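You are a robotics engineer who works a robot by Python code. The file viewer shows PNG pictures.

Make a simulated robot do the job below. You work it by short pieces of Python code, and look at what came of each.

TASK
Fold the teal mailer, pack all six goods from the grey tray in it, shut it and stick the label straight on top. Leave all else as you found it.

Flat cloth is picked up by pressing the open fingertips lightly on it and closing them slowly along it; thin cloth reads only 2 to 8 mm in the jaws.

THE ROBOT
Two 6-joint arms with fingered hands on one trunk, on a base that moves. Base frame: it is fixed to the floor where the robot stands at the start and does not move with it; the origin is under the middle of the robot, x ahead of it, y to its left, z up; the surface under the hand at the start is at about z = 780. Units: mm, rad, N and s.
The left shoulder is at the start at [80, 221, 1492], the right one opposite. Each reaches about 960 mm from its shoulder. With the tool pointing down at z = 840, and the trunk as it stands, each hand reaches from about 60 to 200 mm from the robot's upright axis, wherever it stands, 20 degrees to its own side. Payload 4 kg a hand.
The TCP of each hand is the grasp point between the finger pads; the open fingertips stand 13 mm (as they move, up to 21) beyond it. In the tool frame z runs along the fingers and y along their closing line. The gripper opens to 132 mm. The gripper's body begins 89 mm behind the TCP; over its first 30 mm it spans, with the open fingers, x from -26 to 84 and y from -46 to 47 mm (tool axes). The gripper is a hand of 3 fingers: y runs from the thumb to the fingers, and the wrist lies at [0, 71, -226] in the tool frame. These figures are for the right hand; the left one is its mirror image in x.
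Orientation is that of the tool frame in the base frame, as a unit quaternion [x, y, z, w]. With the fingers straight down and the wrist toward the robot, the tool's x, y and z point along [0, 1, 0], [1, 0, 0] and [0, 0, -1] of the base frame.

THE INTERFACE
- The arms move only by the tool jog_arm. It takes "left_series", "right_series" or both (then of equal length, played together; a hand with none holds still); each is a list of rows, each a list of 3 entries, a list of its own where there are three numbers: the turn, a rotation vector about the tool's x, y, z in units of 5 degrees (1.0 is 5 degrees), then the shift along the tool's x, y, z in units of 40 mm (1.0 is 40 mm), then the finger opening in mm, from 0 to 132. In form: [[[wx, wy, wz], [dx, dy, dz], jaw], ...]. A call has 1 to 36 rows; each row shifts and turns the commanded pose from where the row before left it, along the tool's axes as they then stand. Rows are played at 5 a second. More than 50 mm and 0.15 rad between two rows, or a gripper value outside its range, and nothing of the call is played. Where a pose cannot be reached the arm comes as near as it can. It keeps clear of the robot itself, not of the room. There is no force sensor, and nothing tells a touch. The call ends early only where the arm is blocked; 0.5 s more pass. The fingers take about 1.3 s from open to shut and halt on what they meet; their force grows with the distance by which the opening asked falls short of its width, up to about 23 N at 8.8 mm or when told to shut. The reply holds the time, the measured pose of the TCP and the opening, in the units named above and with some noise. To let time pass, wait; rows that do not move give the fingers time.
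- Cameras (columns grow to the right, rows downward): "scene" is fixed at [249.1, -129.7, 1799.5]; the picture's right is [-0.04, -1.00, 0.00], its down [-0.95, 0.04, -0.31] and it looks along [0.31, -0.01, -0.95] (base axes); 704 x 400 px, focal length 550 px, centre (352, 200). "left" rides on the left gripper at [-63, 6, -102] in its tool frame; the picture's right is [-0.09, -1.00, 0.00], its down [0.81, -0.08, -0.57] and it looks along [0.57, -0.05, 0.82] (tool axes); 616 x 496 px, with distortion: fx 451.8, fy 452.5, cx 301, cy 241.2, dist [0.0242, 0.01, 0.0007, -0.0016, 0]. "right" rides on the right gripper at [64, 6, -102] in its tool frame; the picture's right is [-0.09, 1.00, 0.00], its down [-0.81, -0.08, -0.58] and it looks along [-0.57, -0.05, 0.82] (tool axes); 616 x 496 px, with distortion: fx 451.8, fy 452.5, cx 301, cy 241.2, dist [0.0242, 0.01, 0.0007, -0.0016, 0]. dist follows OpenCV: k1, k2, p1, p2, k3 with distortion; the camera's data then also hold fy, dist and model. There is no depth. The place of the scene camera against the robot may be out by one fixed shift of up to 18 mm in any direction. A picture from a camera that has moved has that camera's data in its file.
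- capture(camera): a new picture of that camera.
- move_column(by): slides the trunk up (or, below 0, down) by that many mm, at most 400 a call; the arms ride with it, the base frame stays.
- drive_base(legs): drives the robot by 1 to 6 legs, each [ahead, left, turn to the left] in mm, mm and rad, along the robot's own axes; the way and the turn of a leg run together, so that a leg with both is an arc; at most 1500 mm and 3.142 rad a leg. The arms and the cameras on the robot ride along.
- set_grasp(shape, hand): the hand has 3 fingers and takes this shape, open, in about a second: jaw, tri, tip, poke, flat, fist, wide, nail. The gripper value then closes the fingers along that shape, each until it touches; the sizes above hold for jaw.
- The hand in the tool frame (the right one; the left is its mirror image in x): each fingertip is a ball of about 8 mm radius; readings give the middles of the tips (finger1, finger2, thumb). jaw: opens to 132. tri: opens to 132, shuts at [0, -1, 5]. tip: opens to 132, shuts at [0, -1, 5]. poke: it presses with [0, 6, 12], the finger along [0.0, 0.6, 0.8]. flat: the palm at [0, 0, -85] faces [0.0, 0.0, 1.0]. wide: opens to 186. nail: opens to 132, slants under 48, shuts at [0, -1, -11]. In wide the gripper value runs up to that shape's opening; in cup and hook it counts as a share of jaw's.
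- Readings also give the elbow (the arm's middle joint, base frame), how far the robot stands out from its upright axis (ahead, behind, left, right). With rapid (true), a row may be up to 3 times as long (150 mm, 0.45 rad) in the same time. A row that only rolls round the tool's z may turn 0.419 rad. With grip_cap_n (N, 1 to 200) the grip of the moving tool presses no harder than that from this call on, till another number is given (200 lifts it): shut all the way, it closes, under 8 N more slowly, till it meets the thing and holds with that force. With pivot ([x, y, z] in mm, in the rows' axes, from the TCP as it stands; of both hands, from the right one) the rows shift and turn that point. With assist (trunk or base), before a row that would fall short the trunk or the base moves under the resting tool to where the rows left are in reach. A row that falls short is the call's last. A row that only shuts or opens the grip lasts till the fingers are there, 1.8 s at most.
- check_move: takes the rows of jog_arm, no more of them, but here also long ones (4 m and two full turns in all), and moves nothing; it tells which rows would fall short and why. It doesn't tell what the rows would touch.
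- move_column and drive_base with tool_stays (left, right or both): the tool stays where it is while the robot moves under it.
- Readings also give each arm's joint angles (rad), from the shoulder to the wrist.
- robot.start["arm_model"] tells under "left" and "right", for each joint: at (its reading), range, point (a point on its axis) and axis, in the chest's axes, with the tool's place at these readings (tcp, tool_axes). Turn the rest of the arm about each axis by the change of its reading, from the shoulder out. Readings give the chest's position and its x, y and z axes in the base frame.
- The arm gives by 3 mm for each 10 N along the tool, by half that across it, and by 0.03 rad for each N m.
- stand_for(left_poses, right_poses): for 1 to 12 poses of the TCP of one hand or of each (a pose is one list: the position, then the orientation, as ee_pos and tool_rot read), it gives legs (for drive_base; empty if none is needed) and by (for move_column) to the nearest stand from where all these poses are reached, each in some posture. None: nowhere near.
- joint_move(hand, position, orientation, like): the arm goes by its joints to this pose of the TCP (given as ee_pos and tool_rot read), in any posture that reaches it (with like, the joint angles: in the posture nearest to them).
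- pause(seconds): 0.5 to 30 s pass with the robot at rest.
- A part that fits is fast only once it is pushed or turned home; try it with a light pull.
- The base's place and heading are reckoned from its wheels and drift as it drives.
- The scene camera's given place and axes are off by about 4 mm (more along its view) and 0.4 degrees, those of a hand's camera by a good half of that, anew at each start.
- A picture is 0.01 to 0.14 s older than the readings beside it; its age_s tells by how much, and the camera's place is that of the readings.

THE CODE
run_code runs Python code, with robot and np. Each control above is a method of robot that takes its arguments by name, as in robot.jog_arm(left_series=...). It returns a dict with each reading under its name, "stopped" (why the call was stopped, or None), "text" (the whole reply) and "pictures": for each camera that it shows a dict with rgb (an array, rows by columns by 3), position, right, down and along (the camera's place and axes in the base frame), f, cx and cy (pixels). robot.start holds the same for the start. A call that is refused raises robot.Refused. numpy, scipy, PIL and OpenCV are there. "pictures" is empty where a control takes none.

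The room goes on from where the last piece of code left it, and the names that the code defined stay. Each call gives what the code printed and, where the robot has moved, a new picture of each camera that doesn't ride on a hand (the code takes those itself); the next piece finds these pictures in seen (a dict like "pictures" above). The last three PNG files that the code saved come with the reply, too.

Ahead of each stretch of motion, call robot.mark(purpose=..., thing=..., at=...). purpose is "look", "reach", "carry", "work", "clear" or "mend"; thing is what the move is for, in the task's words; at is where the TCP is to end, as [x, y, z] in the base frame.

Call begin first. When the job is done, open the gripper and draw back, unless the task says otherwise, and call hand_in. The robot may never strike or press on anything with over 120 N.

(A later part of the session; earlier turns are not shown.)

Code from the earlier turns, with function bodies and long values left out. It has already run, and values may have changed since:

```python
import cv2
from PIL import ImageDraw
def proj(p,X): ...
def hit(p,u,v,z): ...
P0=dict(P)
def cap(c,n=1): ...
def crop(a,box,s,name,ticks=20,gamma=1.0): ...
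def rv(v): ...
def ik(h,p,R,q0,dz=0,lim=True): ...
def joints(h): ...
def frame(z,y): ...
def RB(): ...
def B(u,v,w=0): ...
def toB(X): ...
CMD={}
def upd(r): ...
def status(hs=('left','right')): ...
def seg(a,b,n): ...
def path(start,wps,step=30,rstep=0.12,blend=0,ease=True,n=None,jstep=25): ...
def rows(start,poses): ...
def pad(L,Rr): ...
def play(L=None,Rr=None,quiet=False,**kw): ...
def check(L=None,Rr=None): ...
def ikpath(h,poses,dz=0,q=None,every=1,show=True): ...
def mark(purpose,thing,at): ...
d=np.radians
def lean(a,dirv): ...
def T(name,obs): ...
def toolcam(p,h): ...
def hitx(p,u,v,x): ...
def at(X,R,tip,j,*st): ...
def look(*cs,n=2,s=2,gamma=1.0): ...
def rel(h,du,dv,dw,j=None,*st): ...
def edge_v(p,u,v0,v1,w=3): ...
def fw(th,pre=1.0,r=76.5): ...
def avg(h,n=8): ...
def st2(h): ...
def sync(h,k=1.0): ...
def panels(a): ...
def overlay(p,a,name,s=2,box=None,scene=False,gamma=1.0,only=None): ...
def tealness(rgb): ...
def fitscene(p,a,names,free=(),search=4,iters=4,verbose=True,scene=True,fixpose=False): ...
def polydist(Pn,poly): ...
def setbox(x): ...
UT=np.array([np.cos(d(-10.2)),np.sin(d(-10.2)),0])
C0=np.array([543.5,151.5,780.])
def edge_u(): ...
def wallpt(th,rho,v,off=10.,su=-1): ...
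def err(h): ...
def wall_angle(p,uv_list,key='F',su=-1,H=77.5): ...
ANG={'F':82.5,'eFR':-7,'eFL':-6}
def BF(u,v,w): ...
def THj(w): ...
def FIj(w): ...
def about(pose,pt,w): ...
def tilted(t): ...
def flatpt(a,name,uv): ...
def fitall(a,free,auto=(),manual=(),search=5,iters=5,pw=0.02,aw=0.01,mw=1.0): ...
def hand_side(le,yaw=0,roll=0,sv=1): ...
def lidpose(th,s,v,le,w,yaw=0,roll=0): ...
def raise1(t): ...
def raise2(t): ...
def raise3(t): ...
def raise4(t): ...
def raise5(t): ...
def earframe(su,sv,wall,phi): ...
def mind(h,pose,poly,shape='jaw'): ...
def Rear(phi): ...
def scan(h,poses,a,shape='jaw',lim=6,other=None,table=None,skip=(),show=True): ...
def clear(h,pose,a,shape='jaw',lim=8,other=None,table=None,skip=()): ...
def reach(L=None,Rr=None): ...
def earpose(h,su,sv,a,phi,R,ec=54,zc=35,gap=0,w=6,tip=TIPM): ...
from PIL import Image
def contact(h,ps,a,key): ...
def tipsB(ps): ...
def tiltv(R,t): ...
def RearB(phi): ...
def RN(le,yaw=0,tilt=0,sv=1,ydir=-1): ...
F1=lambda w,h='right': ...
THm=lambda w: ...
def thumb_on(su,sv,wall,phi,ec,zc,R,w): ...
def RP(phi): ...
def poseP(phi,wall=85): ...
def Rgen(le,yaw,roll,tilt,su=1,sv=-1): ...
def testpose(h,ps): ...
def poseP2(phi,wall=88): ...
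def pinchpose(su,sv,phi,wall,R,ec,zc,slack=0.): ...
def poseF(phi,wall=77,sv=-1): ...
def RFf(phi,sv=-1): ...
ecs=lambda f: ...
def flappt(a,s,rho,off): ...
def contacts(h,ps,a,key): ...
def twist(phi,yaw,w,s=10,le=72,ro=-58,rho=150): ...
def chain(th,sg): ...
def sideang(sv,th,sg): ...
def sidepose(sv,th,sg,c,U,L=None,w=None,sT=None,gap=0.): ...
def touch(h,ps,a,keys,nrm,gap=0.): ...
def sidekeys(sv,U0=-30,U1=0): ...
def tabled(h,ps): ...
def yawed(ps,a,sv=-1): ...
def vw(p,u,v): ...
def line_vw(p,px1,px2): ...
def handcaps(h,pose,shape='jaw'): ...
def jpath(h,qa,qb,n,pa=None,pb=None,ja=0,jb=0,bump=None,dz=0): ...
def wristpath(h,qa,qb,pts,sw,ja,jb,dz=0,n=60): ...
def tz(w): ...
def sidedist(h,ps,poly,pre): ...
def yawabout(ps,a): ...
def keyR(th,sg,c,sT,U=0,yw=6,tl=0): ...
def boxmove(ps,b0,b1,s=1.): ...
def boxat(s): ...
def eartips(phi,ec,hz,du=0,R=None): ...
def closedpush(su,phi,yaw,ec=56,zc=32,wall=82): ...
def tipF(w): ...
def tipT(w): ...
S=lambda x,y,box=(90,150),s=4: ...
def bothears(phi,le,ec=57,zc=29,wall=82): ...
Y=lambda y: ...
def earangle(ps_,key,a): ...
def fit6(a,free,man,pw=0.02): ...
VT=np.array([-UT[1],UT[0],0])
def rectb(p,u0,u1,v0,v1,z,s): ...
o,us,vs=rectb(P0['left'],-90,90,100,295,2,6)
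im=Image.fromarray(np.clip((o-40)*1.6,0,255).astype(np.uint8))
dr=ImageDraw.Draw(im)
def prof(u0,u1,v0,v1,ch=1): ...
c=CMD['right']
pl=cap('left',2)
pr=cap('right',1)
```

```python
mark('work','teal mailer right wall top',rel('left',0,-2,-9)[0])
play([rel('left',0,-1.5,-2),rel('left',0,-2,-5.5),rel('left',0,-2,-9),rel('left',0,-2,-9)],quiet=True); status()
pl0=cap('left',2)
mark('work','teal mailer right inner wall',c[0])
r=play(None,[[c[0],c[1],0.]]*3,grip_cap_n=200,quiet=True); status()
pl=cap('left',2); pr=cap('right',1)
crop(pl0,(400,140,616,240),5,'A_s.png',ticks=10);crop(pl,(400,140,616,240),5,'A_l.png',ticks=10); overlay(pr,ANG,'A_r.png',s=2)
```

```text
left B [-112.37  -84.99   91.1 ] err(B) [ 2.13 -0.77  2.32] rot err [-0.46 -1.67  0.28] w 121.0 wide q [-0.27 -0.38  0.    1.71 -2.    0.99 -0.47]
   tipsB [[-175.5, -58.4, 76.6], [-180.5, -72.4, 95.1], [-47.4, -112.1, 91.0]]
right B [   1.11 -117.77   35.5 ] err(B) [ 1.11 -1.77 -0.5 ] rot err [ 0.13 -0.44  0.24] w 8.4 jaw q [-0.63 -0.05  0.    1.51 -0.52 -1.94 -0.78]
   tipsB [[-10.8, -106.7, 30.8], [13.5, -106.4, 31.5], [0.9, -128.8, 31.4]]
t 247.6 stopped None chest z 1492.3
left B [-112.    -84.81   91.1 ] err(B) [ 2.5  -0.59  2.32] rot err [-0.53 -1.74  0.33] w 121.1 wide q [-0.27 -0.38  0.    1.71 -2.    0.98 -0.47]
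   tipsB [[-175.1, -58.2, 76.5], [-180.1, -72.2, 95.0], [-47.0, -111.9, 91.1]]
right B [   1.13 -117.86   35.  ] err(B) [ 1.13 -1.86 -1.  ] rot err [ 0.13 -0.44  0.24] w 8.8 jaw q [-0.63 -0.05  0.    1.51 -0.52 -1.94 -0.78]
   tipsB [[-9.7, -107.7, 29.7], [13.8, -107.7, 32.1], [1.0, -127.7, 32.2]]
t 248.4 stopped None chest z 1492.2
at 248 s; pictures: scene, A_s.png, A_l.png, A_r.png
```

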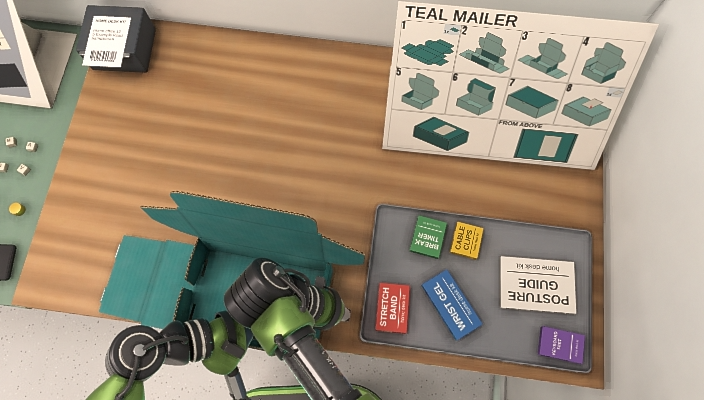

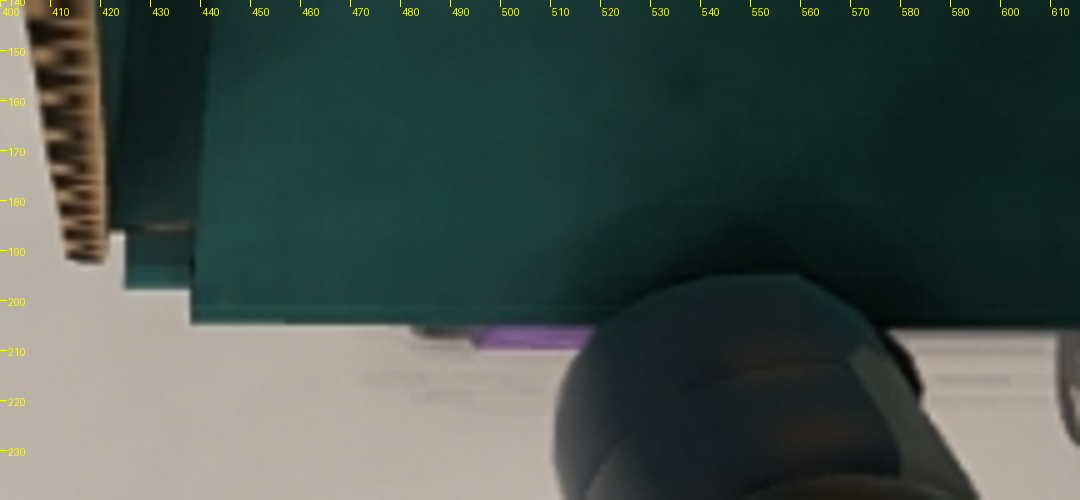

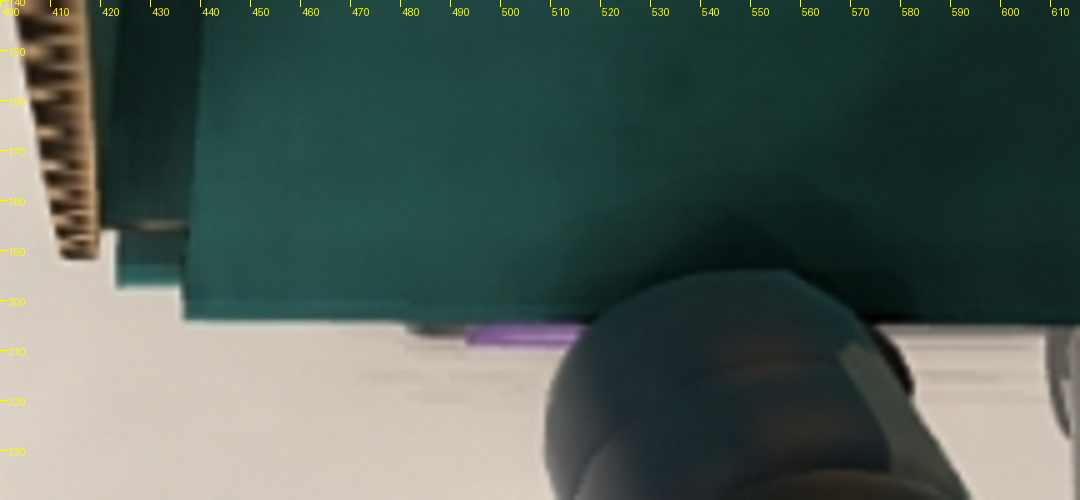

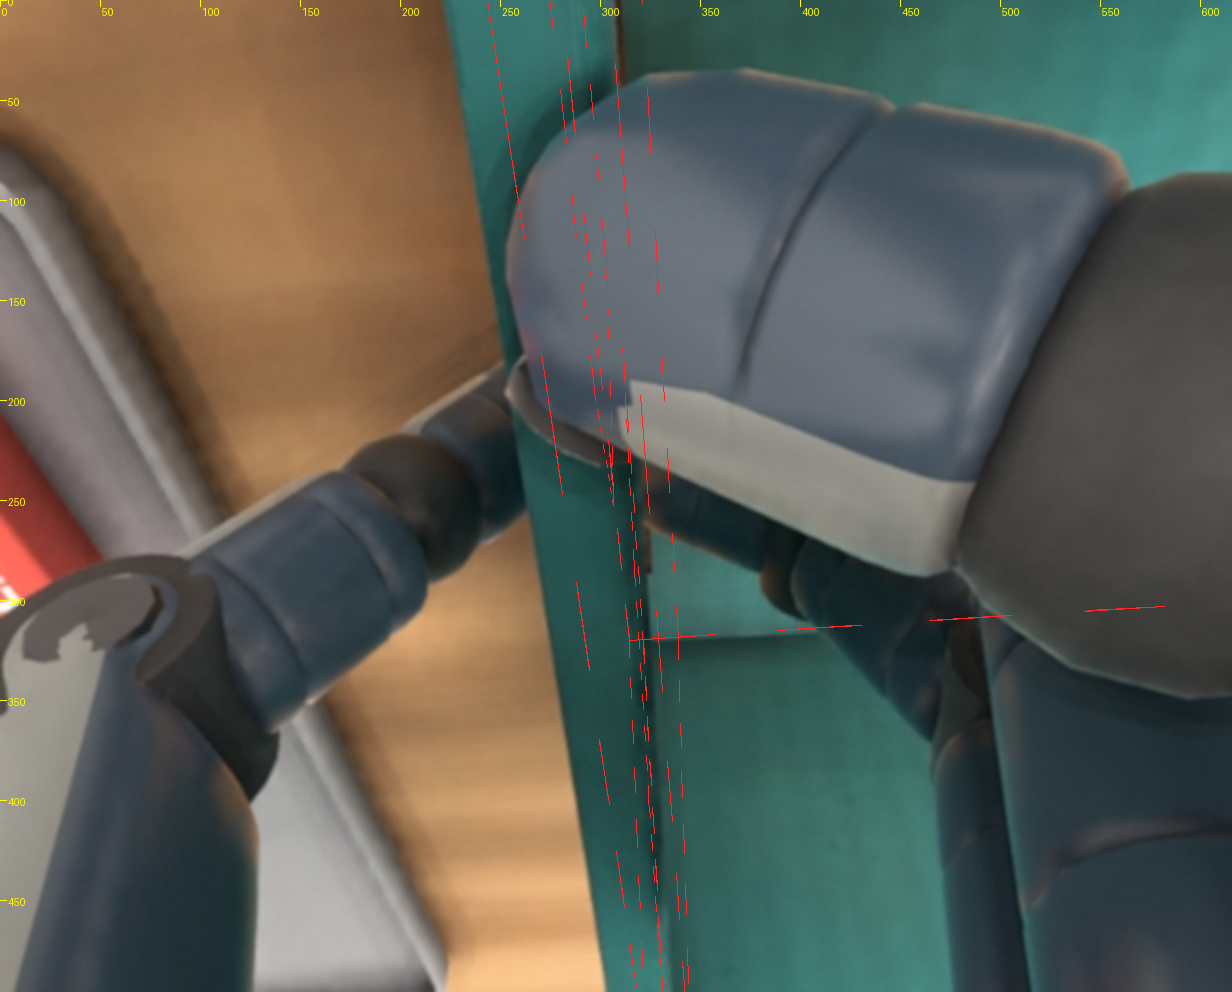

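```python
crop(pr,(270,0,350,60),10,'A_s.png',ticks=10)
for px,w in (((311.5,20),2),((307,20),82),((226,20),80),((325.5,275),2),((263,260),80)): print(px,toB(hit(pr,px[0],px[1],780+w)))
r=play(None,[[c[0],c[1],0.]],grip_cap_n=9,quiet=True)
mark('work','teal mailer right wall top',rel('left',0,-2,-5)[0])
play([rel('left',0,-1,-2),rel('left',0,-2,-5),rel('left',0,-2,-5)],quiet=True); status()
pl=cap('left',2); pr=cap('right',1)
crop(pl,(400,140,616,240),5,'A_l.png',ticks=10); crop(pr,(150,0,450,340),3,'A_r.png',ticks=10)
```

```text
(311.5, 20) [ -38.78 -112.34    2.  ]
(307, 20) [ -56.9  -113.57   82.  ]
(226, 20) [ -57.22 -122.29   80.  ]
(325.5, 275) [  53.94 -113.82    2.  ]
(263, 260) [ -22.86 -123.23   80.  ]
left B [-111.42  -85.6    88.8 ] err(B) [3.08 0.61 5.02] rot err [-0.95 -2.51  0.52] w 119.7 wide q [-0.27 -0.38  0.    1.69 -1.97  0.97 -0.51]
   tipsB [[-174.4, -59.4, 73.2], [-179.6, -73.2, 91.7], [-47.5, -111.6, 89.7]]
right B [   0.77 -118.05   35.7 ] err(B) [ 0.77 -2.05 -0.3 ] rot err [ 0.13 -0.44  0.24] w 8.0 jaw q [-0.63 -0.05  0.    1.51 -0.52 -1.94 -0.78]
   tipsB [[-10.9, -107.2, 29.8], [13.2, -107.4, 32.1], [1.1, -130.6, 31.4]]
t 250.4 stopped None chest z 1493.1
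at 250 s; pictures: scene, A_s.png, A_l.png, A_r.png
```

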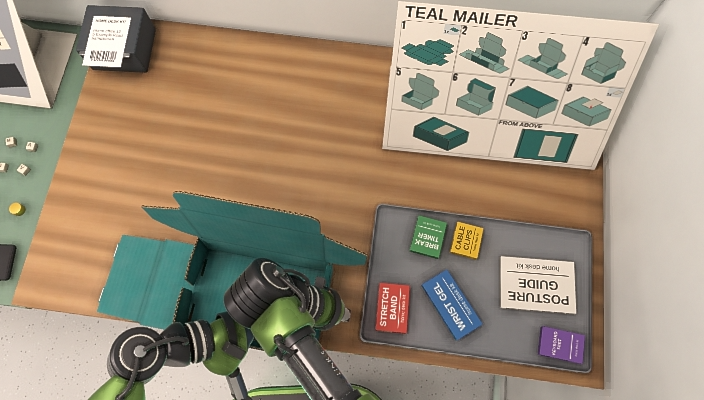

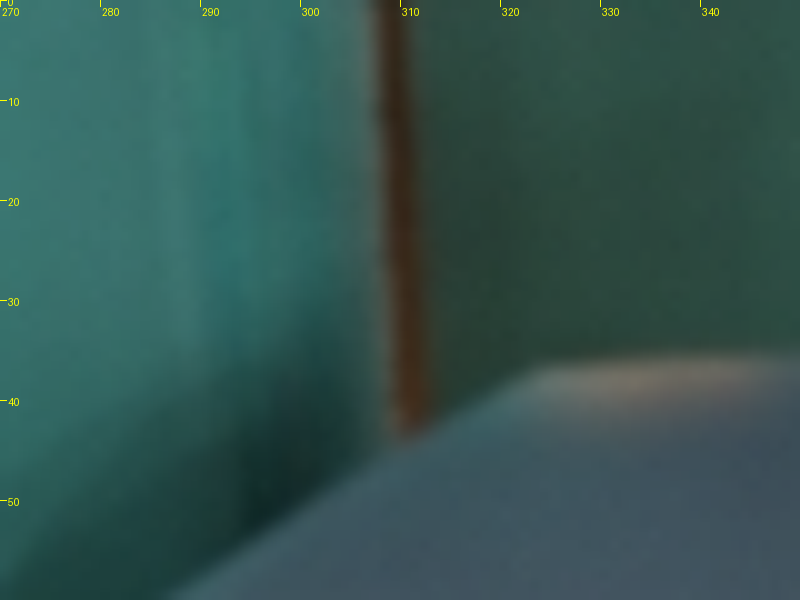

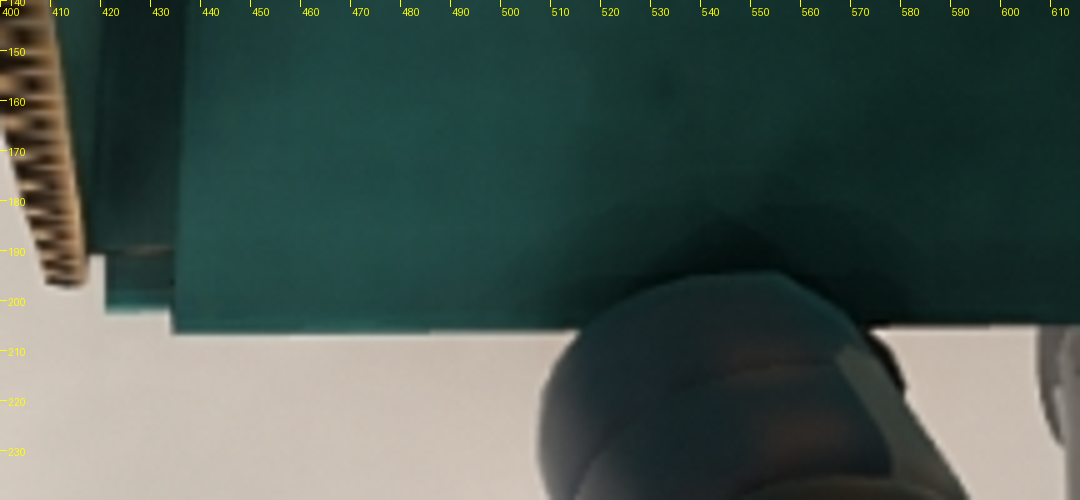

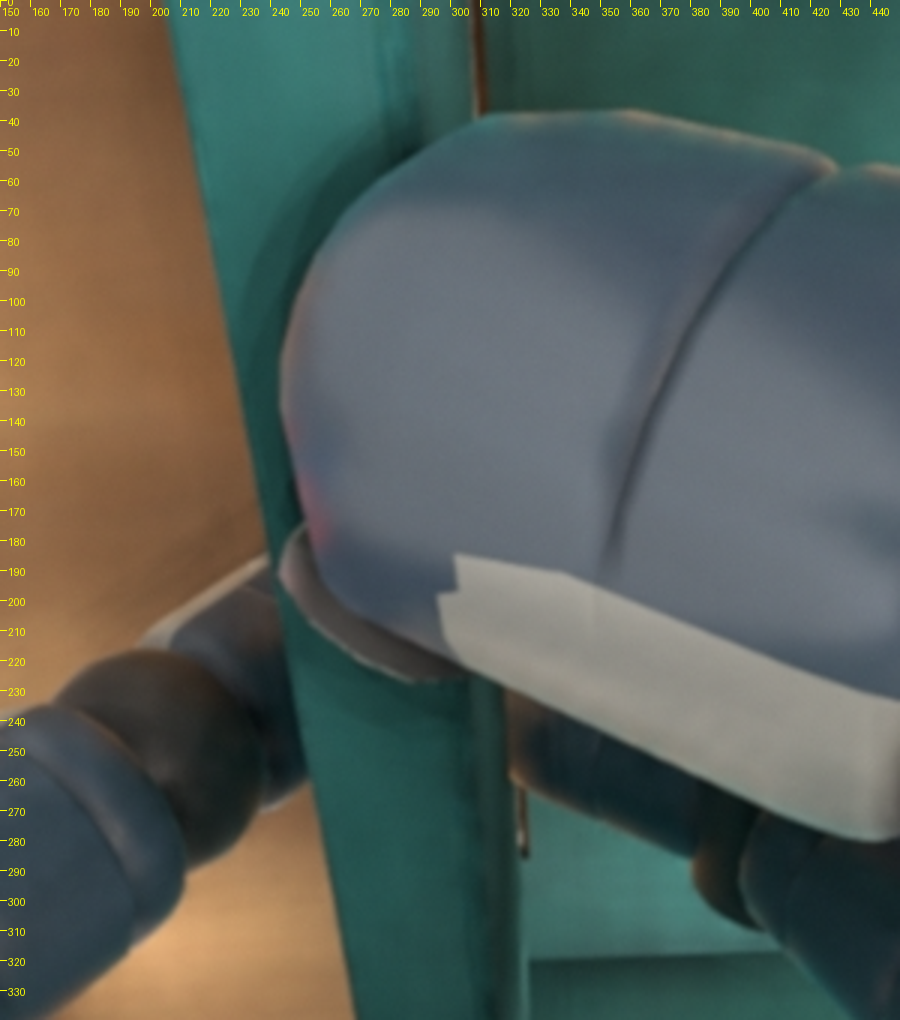

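```python
mark('work','teal mailer right wall top',rel('left',0,-4,-1)[0])
play([rel('left',0,0,6),rel('left',0,-1,11),rel('left',0,-3.5,11),rel('left',0,-3.5,7),rel('left',0,-3.5,3),rel('left',0,-3.5,0),rel('left',0,-3.5,-1),rel('left',0,-3.5,-1)],quiet=True); status()
pl=cap('left',2); pr=cap('right',2)
crop(pl,(400,140,616,240),5,'A_l.png',ticks=10); crop(pr,(150,0,450,340),3,'A_r.png',ticks=10)
```

```text
left B [-112.58  -89.23   88.8 ] err(B) [1.92 0.49 6.02] rot err [-1.05 -2.32  0.34] w 120.3 wide q [-0.29 -0.37  0.    1.69 -1.97  0.96 -0.5 ]
   tipsB [[-175.5, -62.8, 73.3], [-180.7, -76.6, 91.9], [-48.7, -115.4, 89.6]]
right B [  -0.61 -119.27   35.7 ] err(B) [-0.61 -3.27 -0.3 ] rot err [ 0.26 -0.54  0.13] w 7.2 jaw q [-0.63 -0.05  0.    1.51 -0.52 -1.94 -0.78]
   tipsB [[-12.7, -109.3, 31.5], [11.2, -107.9, 31.5], [-0.3, -131.8, 31.4]]
t 252.2 stopped None chest z 1493.2
at 252 s; pictures: scene, A_l.png, A_r.png
```

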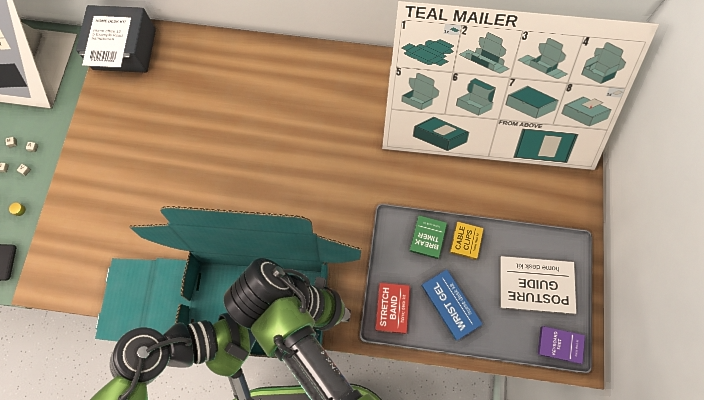

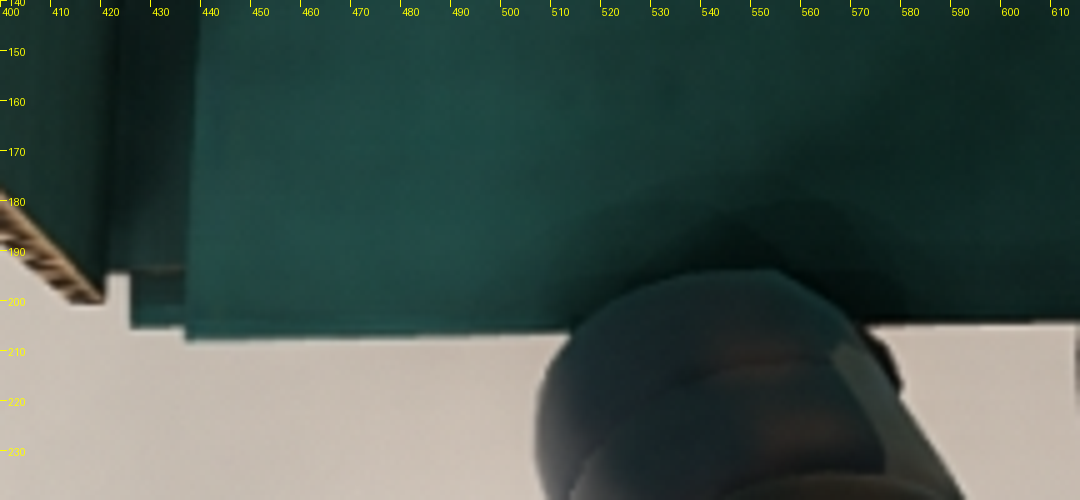

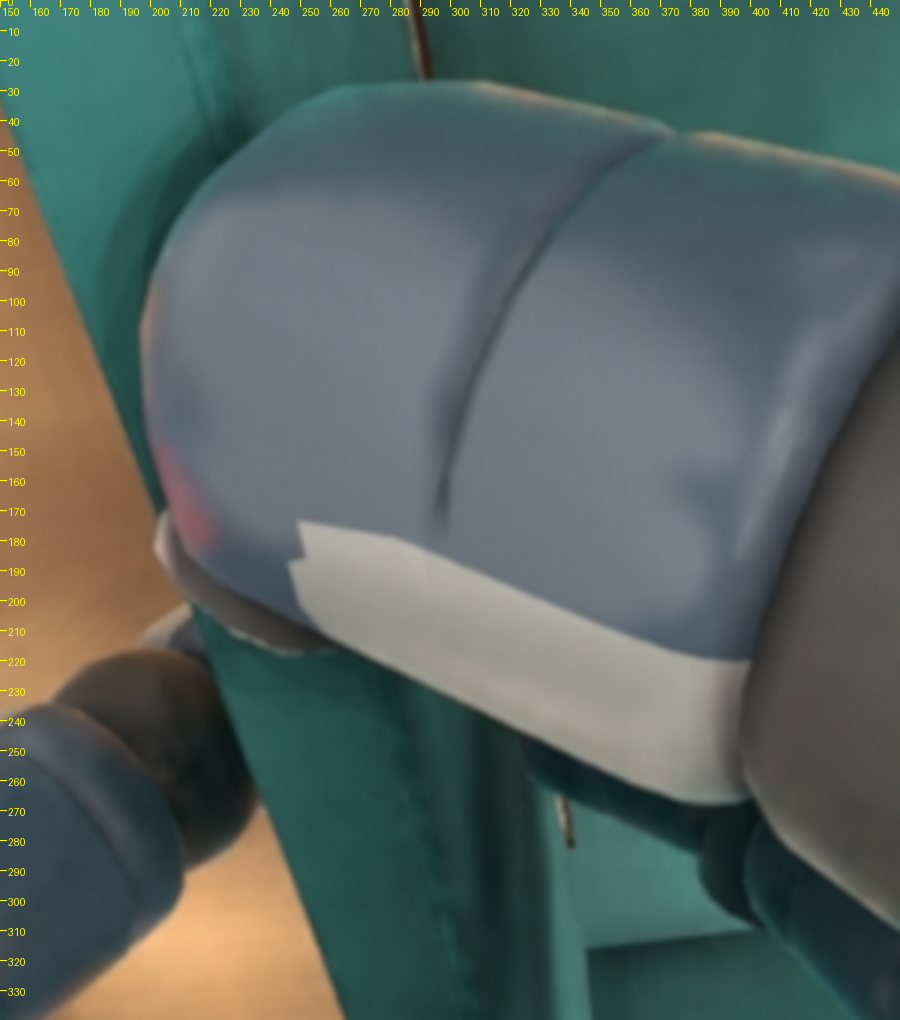

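```python
r=upd(robot.pause(seconds=3)); pl0=cap('left',2)
mark('clear','teal mailer right wall',rel('left',0,3,18)[0])
play([rel('left',0,1,4),rel('left',0,2,10),rel('left',0,3,18)],quiet=True)
r=play(None,[rel('right',0,0,0,18),rel('right',0,0,0,30),rel('right',0,0,0,30)],grip_cap_n=200,quiet=True); status()
pl=cap('left',2); pr=cap('right',2)
crop(pl0,(400,140,616,240),5,'A_s.png',ticks=10);crop(pl,(400,100,616,260),5,'A_l.png',ticks=10); crop(pr,(100,0,450,400),2.5,'A_r.png',ticks=20)
```

```text
left B [-114.32  -85.93  101.6 ] err(B) [0.18 0.79 0.82] rot err [ 0.15 -0.18  0.08] w 119.8 wide q [-0.28 -0.38  0.    1.74 -2.04  1.   -0.41]
   tipsB [[-177.7, -58.9, 89.1], [-182.2, -73.1, 107.5], [-49.3, -113.2, 99.5]]
right B [   0.34 -117.52   36.2 ] err(B) [ 0.34 -1.52  0.2 ] rot err [ 0.14 -0.44  0.13] w 28.8 jaw q [-0.63 -0.05  0.    1.52 -0.52 -1.94 -0.78]
   tipsB [[-11.8, -94.9, 30.7], [12.6, -93.9, 31.3], [0.2, -141.6, 33.1]]
t 258.3 stopped None chest z 1492.6
at 258 s; pictures: scene, A_s.png, A_l.png, A_r.png
```

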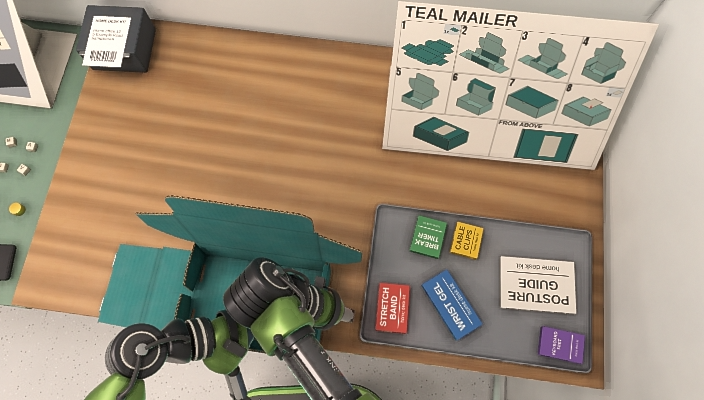

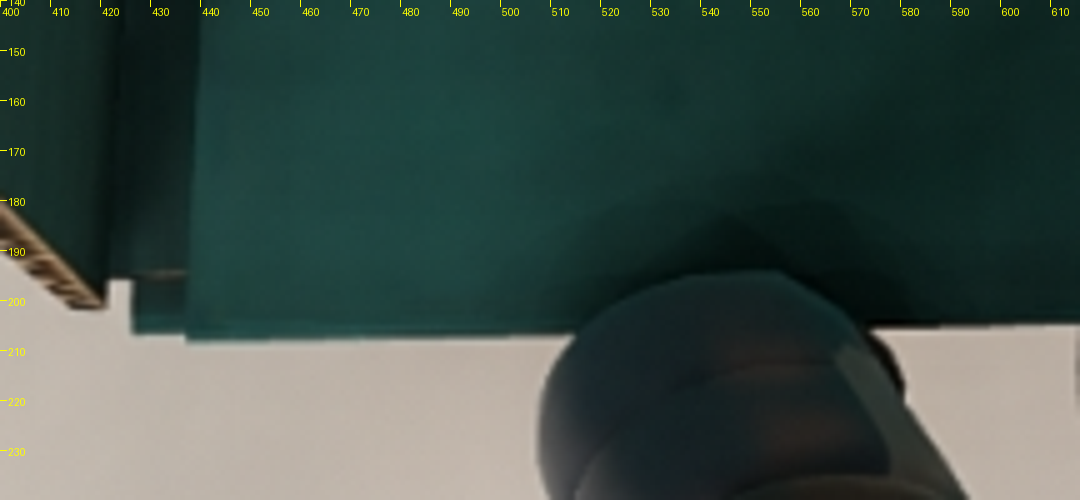

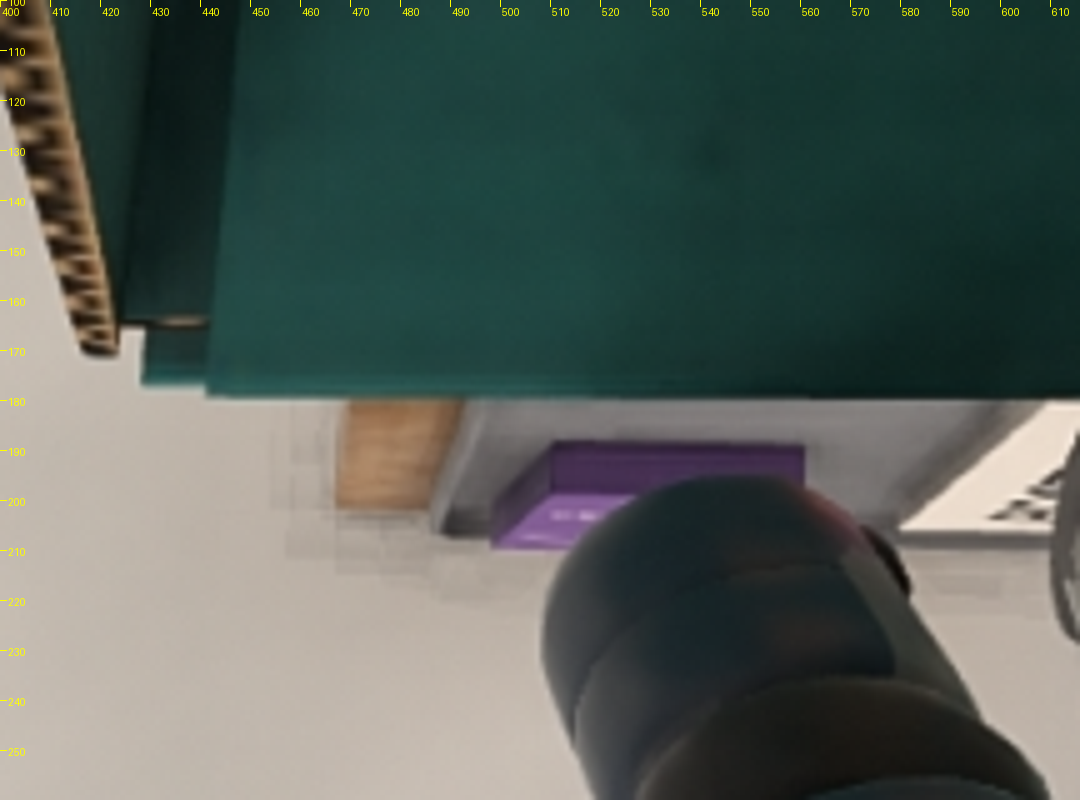

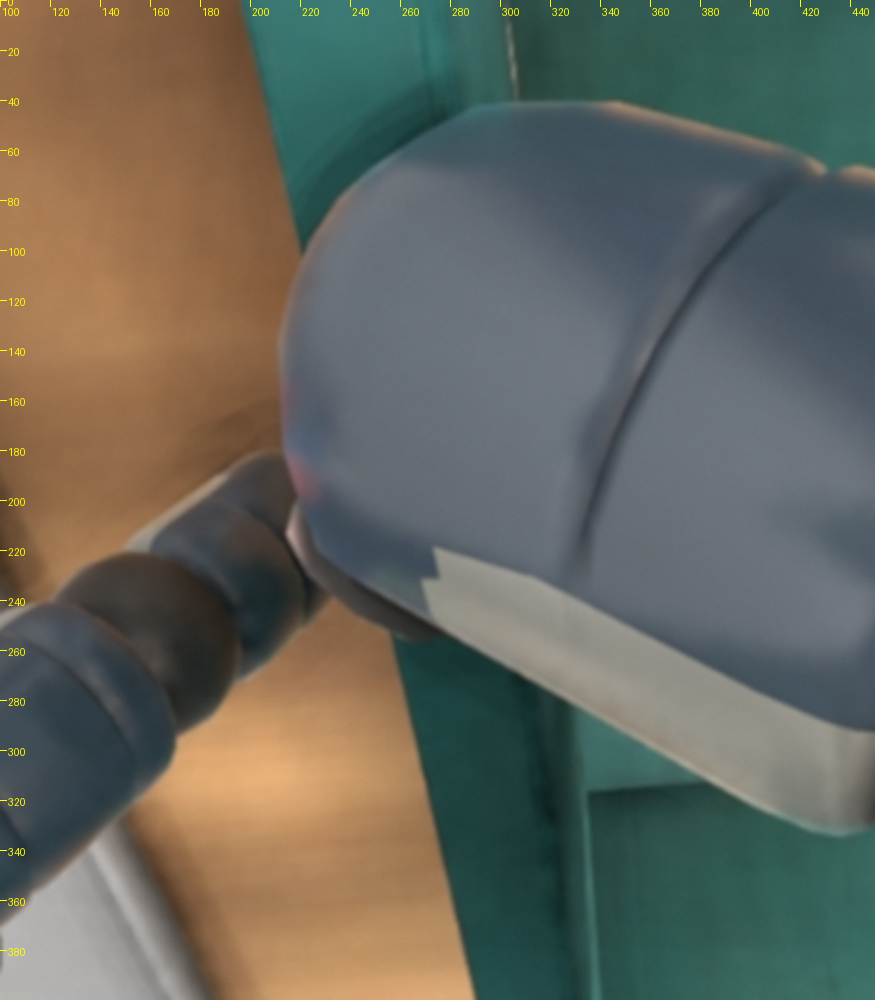

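```python
ps=cap('scene',3)
ANG.update(sideang(-1,90,180)); ANG.update(F=88,B=88,lid=-1,eFL=87,eBL=87)
crop(ps,(90,150,390,370),4,'A_s.png',ticks=20)
for j in robot.start['arm_model']['left'].get('joints',[]) if isinstance(robot.start['arm_model']['left'],dict) else robot.start['arm_model']['left']: print(j['range'] if isinstance(j,dict) else j)
```

```text
at 258 s; pictures: A_s.png
```

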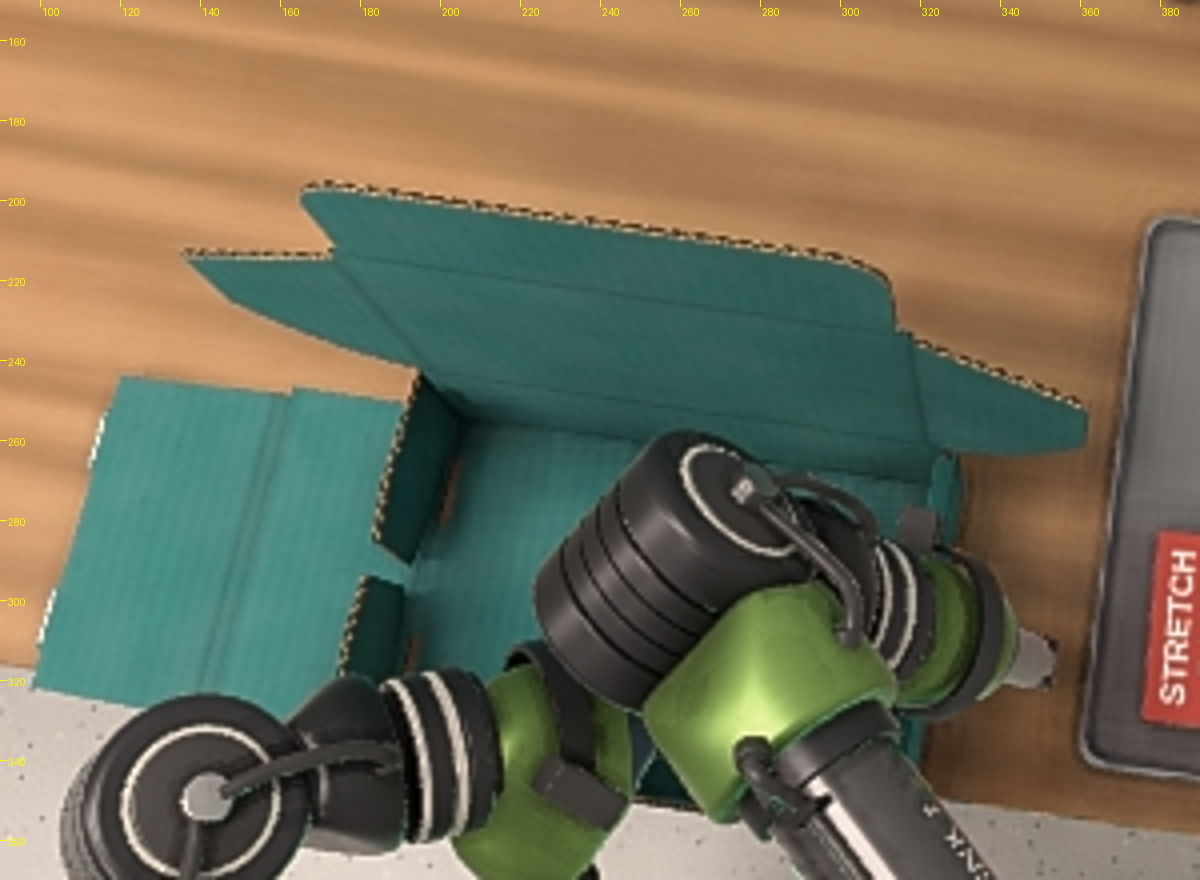

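```python
man=[(ps,True,'iL',(73.5,281),S(121,376)),(ps,True,'iL',(-73.5,281),S(31,688)),(ps,True,'sL',(81,199),S(293,387)),(ps,True,'lid',(305,110),S(332,250)),(ps,True,'dL',(281,177.5),S(183,253)),
 (ps,True,'dR',(281,-177.5),S(1086,409)),(ps,True,'lid',(305,-110),S(897,331)),(ps,True,'eFL',(-138,191.5),S(363,578)),(ps,True,'eBL',(138,191.5),S(376,541)),(ps,True,'eBL',(155,117),S(419,372)),(ps,True,'sR',(81,-199),S(955,452)),(ps,True,'base',(80.5,120),S(462,416))]
x,a2=fitall(ANG,['B','lid','eBL','eFL','dR'],manual=man)
setbox(x); ANG.update({k:float(v) for k,v in a2.items()}); print(edge_u())
am=robot.start['arm_model']['left']; print({k:(v if k not in('tcp','tool_axes') else 0) for k,v in am.items()} if isinstance(am,dict) else am)
```

```text
fit [388.   32.2 -10.8] {'B': 88.6, 'lid': -2.9, 'eBL': 85.5, 'eFL': 84.3, 'dR': 9.7} n 0 rms 0.17 manual [-0.2  0.2 -0.1  0.4 -0.1 -0.2  1.2  0.4  0.5 -1.  -0.5 -0.1  4.   0.9 -0.   0.1 -0.1  0.4  0.1 -0.2 -1.1 -0.4 -1.7 -1.2]
-58.970616932521864
{'at': [0.0, 0.68085, 0.0, 0.64525, 0.0, -2.02249, 0.0], 'range': [[-1.8675, 1.8675], [-1.15192, 2.16421], [0.0, 0.0], [0.03491, 2.56563], [-2.86234, 2.86234], [-2.00713, 2.00713], [-3.00197, 3.00197]], 'point': [[74.5, 220.0, 104.1], [74.8, 220.1, 0.5], [145.9, 220.1, -86.7], [341.3, 220.2, -266.1], [438.5, 220.2, -329.1], [664.3, 220.3, -384.6], [619.6, 220.3, -438.5]], 'axis': [[-0.0035, -0.0005, 1.0], [0.0, -1.0, -0.0005], [0.0, 0.0, 0.0], [0.0, -1.0, -0.0005], [-0.971, -0.0001, 0.2389], [0.0, -1.0, -0.0005], [0.6388, -0.0004, 0.7694]], 'slides': [False, False, False, False, False, False, False], 'tcp': 0, 'tool_axes': 0}
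at 258 s; pictures: none, as the robot has not moved
```

```python
bcur=list(x[:3]); print(bcur)
def edge_at(v):
    # u of the table edge at box coordinate v
    p0=B(0,v,0); return (-191-(p0-C0)@UT)/(RB()[:,0]@UT)
for bb in ([366,35,0],[372,25,-3],[365,20,-5],[360,25,-8]):
    setbox(bb); K=sidekeys(1,U0=-45,U1=0); P=[k[1] for k in K]
    print(bb,'edge at -120,0,120,250,330',[round(edge_at(v)) for v in (-120,0,120,250,330)])
    for dz in (0,-40):
        for q0 in (np.array([0.63,-0.05,0,1.52,0.52,-1.94,0.78]),np.array([0.63,-0.05,0,1.52,-2.62,1.94,-2.36])):
            Q,E=ikpath('left',path(P[-1],P[::-1][1:],step=20,ease=False),dz,q=q0,show=False)
            print('  dz',dz,'err',round(max(E),1),'at',int(np.argmax(E)),len(E),'final',Q[0],'start',Q[-1],'q5',Q[:,4].min().round(2),Q[:,4].max().round(2),'q6',Q[:,5].min().round(2),Q[:,5].max().round(2))
setbox(bcur)
```

```text
[np.float64(388.0005109735305), np.float64(32.24194377271947), np.float64(-10.822995563478859)]
[366, 35, 0] edge at -120,0,120,250,330 [-59, -37, -16, 8, 22]
  dz 0 err 17.0 at 20 21 final [-0.27 -0.21  0.    1.73 -0.39 -1.64 -1.31] start [ 0.86  0.42  0.    0.21  0.44 -1.14 -2.7 ] q5 -0.39 0.52 q6 -1.73 -1.14
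  dz 0 err 272.6 at 5 21 final [-0.6  -0.22  0.    1.78 -2.86  2.01 -3.  ] start [-1.87 -0.46  0.    0.03 -2.58 -1.05 -3.  ] q5 -2.86 -2.52 q6 -1.24 2.01
  dz -40 err 0.0 at 19 21 final [-0.27 -0.22  0.    1.86 -0.4  -1.74 -1.35] start [ 0.86  0.31  0.    0.51  0.42 -1.37 -2.63] q5 -0.4 0.53 q6 -1.84 -1.37
  dz -40 err 269.3 at 5 21 final [-0.6  -0.28  0.    1.92 -2.86  2.01 -3.  ] start [-1.87 -0.48  0.    0.03 -2.58 -1.15 -3.  ] q5 -2.86 -2.52 q6 -1.25 2.01
[372, 25, -3] edge at -120,0,120,250,330 [-60, -45, -30, -13, -3]
  dz 0 err 21.9 at 20 21 final [-0.29 -0.17  0.    1.7  -0.39 -1.63 -1.34] start [ 0.78  0.44  0.    0.21  0.44 -1.13 -2.68] q5 -0.39 0.52 q6 -1.72 -1.13
  dz 0 err 280.3 at 5 21 final [-0.61 -0.18  0.    1.75 -2.86  2.01 -3.  ] start [-1.87 -0.45  0.    0.03 -2.56 -1.06 -3.  ] q5 -2.86 -2.52 q6 -1.28 2.01
  dz -40 err 0.0 at 0 21 final [-0.29 -0.18  0.    1.83 -0.4  -1.74 -1.38] start [ 0.79  0.44  0.    0.26  0.45 -1.26 -2.67] q5 -0.4 0.53 q6 -1.83 -1.26
  dz -40 err 278.0 at 6 21 final [-0.6  -0.24  0.    1.89 -2.86  2.01 -3.  ] start [-1.87 -0.47  0.    0.03 -2.56 -1.16 -3.  ] q5 -2.86 -2.53 q6 -1.25 2.01
[365, 20, -5] edge at -120,0,120,250,330 [-50, -39, -28, -16, -9]
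  dz 0 err 23.1 at 20 21 final [-0.31 -0.17  0.    1.7  -0.4  -1.62 -1.35] start [ 0.76  0.44  0.    0.21  0.44 -1.13 -2.68] q5 -0.4 0.52 q6 -1.72 -1.13
  dz 0 err 282.6 at 5 21 final [-0.63 -0.19  0.    1.75 -2.86  2.01 -3.  ] start [-1.87 -0.45  0.    0.03 -2.57 -1.06 -3.  ] q5 -2.86 -2.54 q6 -1.28 2.01
  dz -40 err 1.1 at 20 21 final [-0.31 -0.18  0.    1.83 -0.4  -1.73 -1.39] start [ 0.76  0.47  0.    0.21  0.44 -1.24 -2.68] q5 -0.4 0.53 q6 -1.84 -1.24
  dz -40 err 278.6 at 5 21 final [-0.63 -0.25  0.    1.89 -2.86  2.01 -3.  ] start [-1.87 -0.47  0.    0.03 -2.56 -1.16 -3.  ] q5 -2.86 -2.54 q6 -1.3 2.01
[360, 25, -8] edge at -120,0,120,250,330 [-37, -33, -28, -23, -20]
  dz 0 err 29.1 at 20 21 final [-0.3  -0.18  0.    1.71 -0.4  -1.6  -1.41] start [ 0.73  0.46  0.    0.21  0.42 -1.13 -2.68] q5 -0.4 0.5 q6 -1.73 -1.13
  dz 0 err 293.6 at 5 21 final [-0.65 -0.2   0.    1.76 -2.86  2.01 -3.  ] start [-1.87 -0.46  0.    0.03 -2.57 -1.07 -3.  ] q5 -2.86 -2.56 q6 -1.29 2.01
  dz -40 err 7.3 at 20 21 final [-0.3  -0.19  0.    1.83 -0.4  -1.7  -1.46] start [ 0.73  0.49  0.    0.21  0.42 -1.24 -2.69] q5 -0.4 0.51 q6 -1.85 -1.24
  dz -40 err 289.4 at 5 21 final [-0.64 -0.25  0.    1.9  -2.86  2.01 -3.  ] start [-1.87 -0.48  0.    0.03 -2.57 -1.16 -3.  ] q5 -2.86 -2.57 q6 -1.3 2.01
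at 258 s; pictures: none, as the robot has not moved
```

```python
bt=[372,27,-3]
def sidekeysY(U0=-48,U1=0,YW=(25,25,22,15,8,3,0,0,0,0,0,0)):
    K=[((0,0),dict(c=48,U=U0,L=76,w=8)),((8,6),dict(c=48,U=U0,L=76,w=8)),((20,15),dict(c=48,U=U0+3,L=77,w=12)),((39,30),dict(c=47,U=U0+8,L=78,w=30)),((52,45),dict(c=46,U=U0+12,L=78,w=52)),
       ((64,58),dict(c=45,U=U0*0.6,L=77,w=62)),((76,70),dict(c=45,U=(U0+U1)*0.4,sT=52)),((86,90),dict(c=45,U=U1+U0*0.15,sT=51)),((88,112),dict(c=45,U=U1,sT=46)),((89,135),dict(c=46,U=U1,sT=39)),((90,155),dict(c=47,U=U1,sT=33)),((90,172),dict(c=49,U=U1,sT=30))]
    out=[]
    for (k,kw),yw in zip(K,YW):
        ps=sidepose(1,*k,**kw); tp=np.array([0,ps[2]/2+8,5.]); X=ps[0]+ps[1]@tp
        ps=at(X,rv([0,0,d(yw)])@ps[1],tp,ps[2])
        if k[0]<45:
            n=chain(*k)[4]; ps=touch('left',ps,dict(ANG,**sideang(1,*k)),['iL'],np.array([0,n[0],n[1]]))
        out.append((k,ps))
    return out
setbox(bt)
RH=RB()@frame([0,0,-1],[-1,0,0]); hold=[B(5,-20,7.5),RH,90]
K=sidekeysY()
for k,p in K:
    a=dict(ANG,**sideang(1,*k))
    print(k,toB(p[0]),round(p[2]),contacts('left',p,a,'iL'),contacts('left',p,a,'sL'),[c for c in clear('left',p,a,lim=8,other=('right',hold),skip=('iL','sL','rL'))][:3],'tab',round(tabled('left',p),1) if not isinstance(tabled('left',p),tuple) else tabled('left',p))
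Q,E=ikpath('left',path(K[-1][1],[k[1] for k in K][::-1][1:],step=20,ease=False),0,q=np.array([-0.27,-0.21,0,1.73,-0.39,-1.64,-1.31]))
print(clear('right',hold,dict(ANG,**sideang(1,90,90)),lim=15,skip=('base',))); ikpath('right',[hold],q=np.array([-0.3,-0.2,0,1.6,0,-1.7,-2.0]))
setbox(bcur)
```

```text
(0, 0) [-51.28 261.03 -59.42] 8 {'f1m': 7.6, 'f1p': 6.2, 'f2m': 2.1, 'f2p': 0.1} {} [] tab (16.9, 'f1d')
(8, 6) [-51.28 267.39 -19.84] 8 {'f1m': 6.1, 'f1p': 11.7, 'f2d': 9.6, 'f2m': -0.0, 'f2p': 1.9} {} [] tab (17.6, 'f1d')
(20, 15) [-48.   259.78  28.81] 12 {'f1d': 6.9, 'f1m': 5.2, 'f2d': 1.7, 'f2m': -0.0, 'f2p': 11.9} {} [] tab (28.9, 'thd')
(39, 30) [-42.5  223.08  74.93] 30 {'f1d': 5.8, 'f1m': 10.2, 'f2d': 0.0, 'f2m': 4.4} {} [] tab (46.4, 'thm')
(52, 45) [-37.66 185.98  85.07] 52 {'f1d': 1.7, 'f2d': -1.7} {} [] tab (40.0, 'thp')
(64, 58) [-29.51 151.93  85.71] 62 {'f1d': 0.5, 'f2d': -0.5} {'thd': 3.5} [] tab (32.3, 'thp')
(76, 70) [-19.2  127.52  86.41] 61 {'f1d': -0.0, 'f2d': -0.0} {'thd': 0.4} [] tab (40.8, 'thd')
(86, 90) [ -7.2  107.88  79.03] 56 {'f1d': 0.0, 'f2d': 0.0} {'thd': 0.3} [(-0.5, 'thd', 'eFL')] tab (43.1, 'thd')
(88, 112) [ -0.   103.45  67.2 ] 50 {'f1d': 0.0, 'f2d': 0.0} {'thd': 0.2} [(0.9, 'thd', 'eFL'), (1.6, 'thd', 'eBL')] tab (38.6, 'thd')
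(89, 135) [  0.   104.09  54.08] 41 {'f1d': -0.0, 'f2d': -0.0} {'thd': 0.1} [(0.1, 'thd', 'eFL'), (0.7, 'thd', 'eBL')] tab (31.8, 'thd')
(90, 155) [  0.   107.91  43.93] 29 {'f1d': -0.0, 'f2d': -0.0} {'thd': 0.1, 'thm': 11.3} [(-0.6, 'thd', 'eFL'), (0.1, 'thd', 'eBL'), (5.3, 'wrist', 'Owrist')] tab (26.0, 'thd')
(90, 172) [  0.   113.34  37.65] 16 {'f1d': 0.0, 'f2d': -0.0} {'thd': 0.0, 'thm': 10.1} [(-17.7, 'wrist', 'Owrist'), (-0.7, 'thd', 'eFL'), (-0.0, 'thd', 'eBL')] tab (23.0, 'thd')
left ik err max 0.8 at 21 min [-0.36 -0.21  0.    0.21 -0.49 -1.67 -2.59] max [ 0.97  0.35  0.    1.78  0.61 -1.03 -1.27] end [ 0.96  0.35  0.    0.21  0.61 -1.03 -2.59]
[(8.8, 'thp', 'B'), (9.6, 'thm', 'B'), (10.6, 'thd', 'B')]
right ik err max 0.0 at 0 min [-0.79 -0.11  0.    1.48 -0.62 -0.97 -2.04] max [-0.79 -0.11  0.    1.48 -0.62 -0.97 -2.04] end [-0.79 -0.11  0.    1.48 -0.62 -0.97 -2.04]
at 258 s; pictures: none, as the robot has not moved
```

```python
bt=[366,-3,-3]; setbox(bt)
print([round(edge_at(v)) for v in (-120,0,120,250,330)])
RH=RB()@frame([0,0,-1],[-1,0,0]); hold=[B(4,-35,7.5),RH,88]
K=sidekeysY(U0=-50,YW=(30,29,24,16,8,3,0,0,0,0,0,0))
for k,p in K:
    a=dict(ANG,**sideang(1,*k))
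    print(k,toB(p[0]),round(p[2]),contacts('left',p,a,'iL'),[c for c in clear('left',p,a,lim=8,other=('right',hold),skip=('iL','sL','rL','eFL','eBL'))][:3],'tab',tabled('left',p))
p0=K[0][1]; pre=[p0[0]+RB()@[-62,0,-3],p0[1],8]; ent=[p0[0]+RB()@[-8,0,-3],p0[1],8]
Pk=path(K[-1][1],[k[1] for k in K][::-1][1:]+[ent,pre],step=20,ease=False)
Q,E=ikpath('left',Pk,0,q=np.array([-0.27,-0.21,0,1.73,-0.39,-1.64,-1.31])); print(Q[-6:])
print(clear('left',pre,ANG,lim=30))
print(clear('right',hold,dict(ANG,**sideang(1,90,90)),lim=15,skip=('base',))); ikpath('right',[hold],q=np.array([-0.3,-0.2,0,1.6,0,-1.7,-2.0]))
qpre=Q[-1].copy(); setbox(bcur)
```

```text
[-59, -44, -29, -12, -2]
(0, 0) [-53.88 260.72 -58.15] 8 {'f1m': 6.2, 'f1p': 4.8, 'f2m': 2.0, 'f2p': 0.0} [] tab (20.0, 'f1d')
(8, 6) [-53.76 267.33 -20.57] 8 {'f1m': 6.8, 'f1p': 11.5, 'f2d': 10.1, 'f2m': 0.0, 'f2p': 1.7} [] tab (20.7, 'f1d')
(20, 15) [-50.26 259.85  28.54] 12 {'f1d': 7.3, 'f1m': 5.6, 'f2d': 1.7, 'f2m': 0.0, 'f2p': 11.2} [] tab (31.5, 'thd')
(39, 30) [-44.67 223.22  74.86] 30 {'f1d': 6.2, 'f1m': 10.5, 'f2d': 0.0, 'f2m': 4.3} [] tab (48.2, 'thm')
(52, 45) [-39.66 185.98  85.07] 52 {'f1d': 1.7, 'f2d': -1.7} [] tab (41.6, 'thp')
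(64, 58) [-30.71 151.93  85.71] 62 {'f1d': 0.5, 'f2d': -0.5} [] tab (32.9, 'thp')
(76, 70) [-20.   127.52  86.41] 61 {'f1d': -0.0, 'f2d': -0.0} [] tab (40.8, 'thd')
(86, 90) [ -7.5  107.88  79.03] 56 {'f1d': 0.0, 'f2d': 0.0} [] tab (43.1, 'thd')
(88, 112) [ -0.   103.45  67.2 ] 50 {'f1d': 0.0, 'f2d': 0.0} [] tab (38.6, 'thd')
(89, 135) [  0.   104.09  54.08] 41 {'f1d': -0.0, 'f2d': -0.0} [] tab (31.8, 'thd')
(90, 155) [  0.   107.91  43.93] 29 {'f1d': -0.0, 'f2d': -0.0} [(17.5, 'wrist', 'Owrist')] tab (26.0, 'thd')
(90, 172) [  0.   113.34  37.65] 16 {'f1d': 0.0, 'f2d': 0.0} [(-6.4, 'wrist', 'Owrist'), (15.6, 'wrist', 'Oneck'), (21.2, 'neck', 'Owrist')] tab (23.0, 'thd')
left ik err max 0.0 at 15 min [-0.45 -0.23  0.    0.66 -0.47 -1.71 -2.55] max [ 1.17  0.08  0.    1.79  0.6  -1.15 -1.19] end [ 1.17  0.    0.    0.75  0.5  -1.23 -2.55]
[[ 0.96 -0.02  0.    0.95  0.56 -1.31 -2.33]
 [ 0.95  0.02  0.    0.81  0.58 -1.23 -2.37]
 [ 0.96  0.08  0.    0.66  0.6  -1.15 -2.43]
 [ 1.02  0.05  0.    0.68  0.57 -1.17 -2.47]
 [ 1.09  0.02  0.    0.72  0.54 -1.2  -2.51]
 [ 1.17  0.    0.    0.75  0.5  -1.23 -2.55]]
[]
[(9.8, 'thp', 'B'), (11.2, 'thm', 'B'), (12.2, 'thd', 'B')]
right ik err max 0.0 at 0 min [-0.7  -0.2   0.    1.57 -0.59 -0.92 -2.13] max [-0.7  -0.2   0.    1.57 -0.59 -0.92 -2.13] end [-0.7  -0.2   0.    1.57 -0.59 -0.92 -2.13]
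at 258 s; pictures: none, as the robot has not moved
```

```python
bt=[367,2,-3]; setbox(bt)
K=sidekeysY(U0=-50,YW=(30,29,24,16,8,3,0,0,0,0,0,0)); p0=K[0][1]; pre=[p0[0]+RB()@[-66,0,-1],p0[1],8]
qpre,e=ik('left',pre[0],pre[1],qpre); print(qpre,e,pre[0])
setbox(bcur)
RH=RB()@frame([0,0,-1],[-1,0,0]); hold=[B(4,-35,7.5),RH,88]
c=CMD['left']; l1=[c[0]+RB()@[-6,70,12],c[1],100]
PL1=path(c,[l1],step=28,ease=False); qa,_=ik('left',l1[0],l1[1],joints('left'))
pts=[l1[0],B(-135,70,125),B(-160,150,115),B(-175,215,60),pre[0]+[0,0,45],pre[0]]
W,Q=wristpath('left',qa,qpre,pts,[0,0.12,0.42,0.75,0.96,1],100,8,n=60)
print(np.round(Q[::6],2))
PL=path(c,[l1]+W,step=40,rstep=0.135,blend=0.3); print(len(PL))
c=CMD['right']
rw=[[c[0]+[0,0,45],c[1],34],[B(-2,-108,112),rv([0,0,d(15)])@c[1],45],[B(0,-60,112),rv([0,0,d(-25)])@RH,70],[B(4,-35,75),RH,88],[B(4,-35,24),RH,88],hold+[8]]
PR=[c]*2+path(c,rw,step=30,rstep=0.13,blend=0.6); print(len(PR))
scan('left',PL,ANG,lim=12,other=('right',PR)); print(min(tabled('left',p) for p in PL))
scan('right',PR,ANG,lim=8,skip=('base',))
print(reach(PL,PR))
```

```text
[ 1.19  0.    0.    0.76  0.49 -1.24 -2.56] 1.627200563584348e-10 [260.93 269.23 720.85]
[[ 0.09 -0.42  0.    1.8  -2.02  1.27 -0.54]
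 [ 0.46 -0.63  0.    1.88 -1.87  1.11 -0.67]
 [ 0.88 -0.87  0.    1.92 -1.63  0.88 -0.86]
 [ 0.78 -0.95  0.    1.93 -1.3   0.54 -1.13]
 [ 0.48 -0.93  0.    1.97 -0.91  0.15 -1.44]
 [ 0.39 -0.87  0.    2.01 -0.5  -0.26 -1.77]
 [ 0.58 -0.73  0.    1.98 -0.13 -0.62 -2.06]
 [ 0.84 -0.56  0.    1.81  0.16 -0.92 -2.3 ]
 [ 1.03 -0.39  0.    1.53  0.35 -1.11 -2.45]
 [ 1.14 -0.23  0.    1.22  0.44 -1.2  -2.53]]
29
21
left near: [(15.2, 0, 'thm', 'Ocam'), (15.5, 0, 'thd', 'Ocam'), (16.8, 0, 'thm', 'Of1p'), (17.7, 0, 'thd', 'Of1p'), (23.2, 0, 'body', 'Owrist'), (23.5, 0, 'thm', 'Obody'), (25.1, 0, 'thd', 'Obody'), (25.4, 0, 'thp', 'Obody')]
(84.7, 'f1d')
right near: []
left hand would fall short: row 5, 6, 7, 8, 9, 10, 11, 12, 13, 14, 27, 28, 29 (row 5: the arm would meet the robot's body; short by 8.0 mm and 0.087 rad; another posture of the arm reaches the last pose; with assist the robot looks for a place from which the rows are in reach)
False
at 258 s; pictures: scene
```

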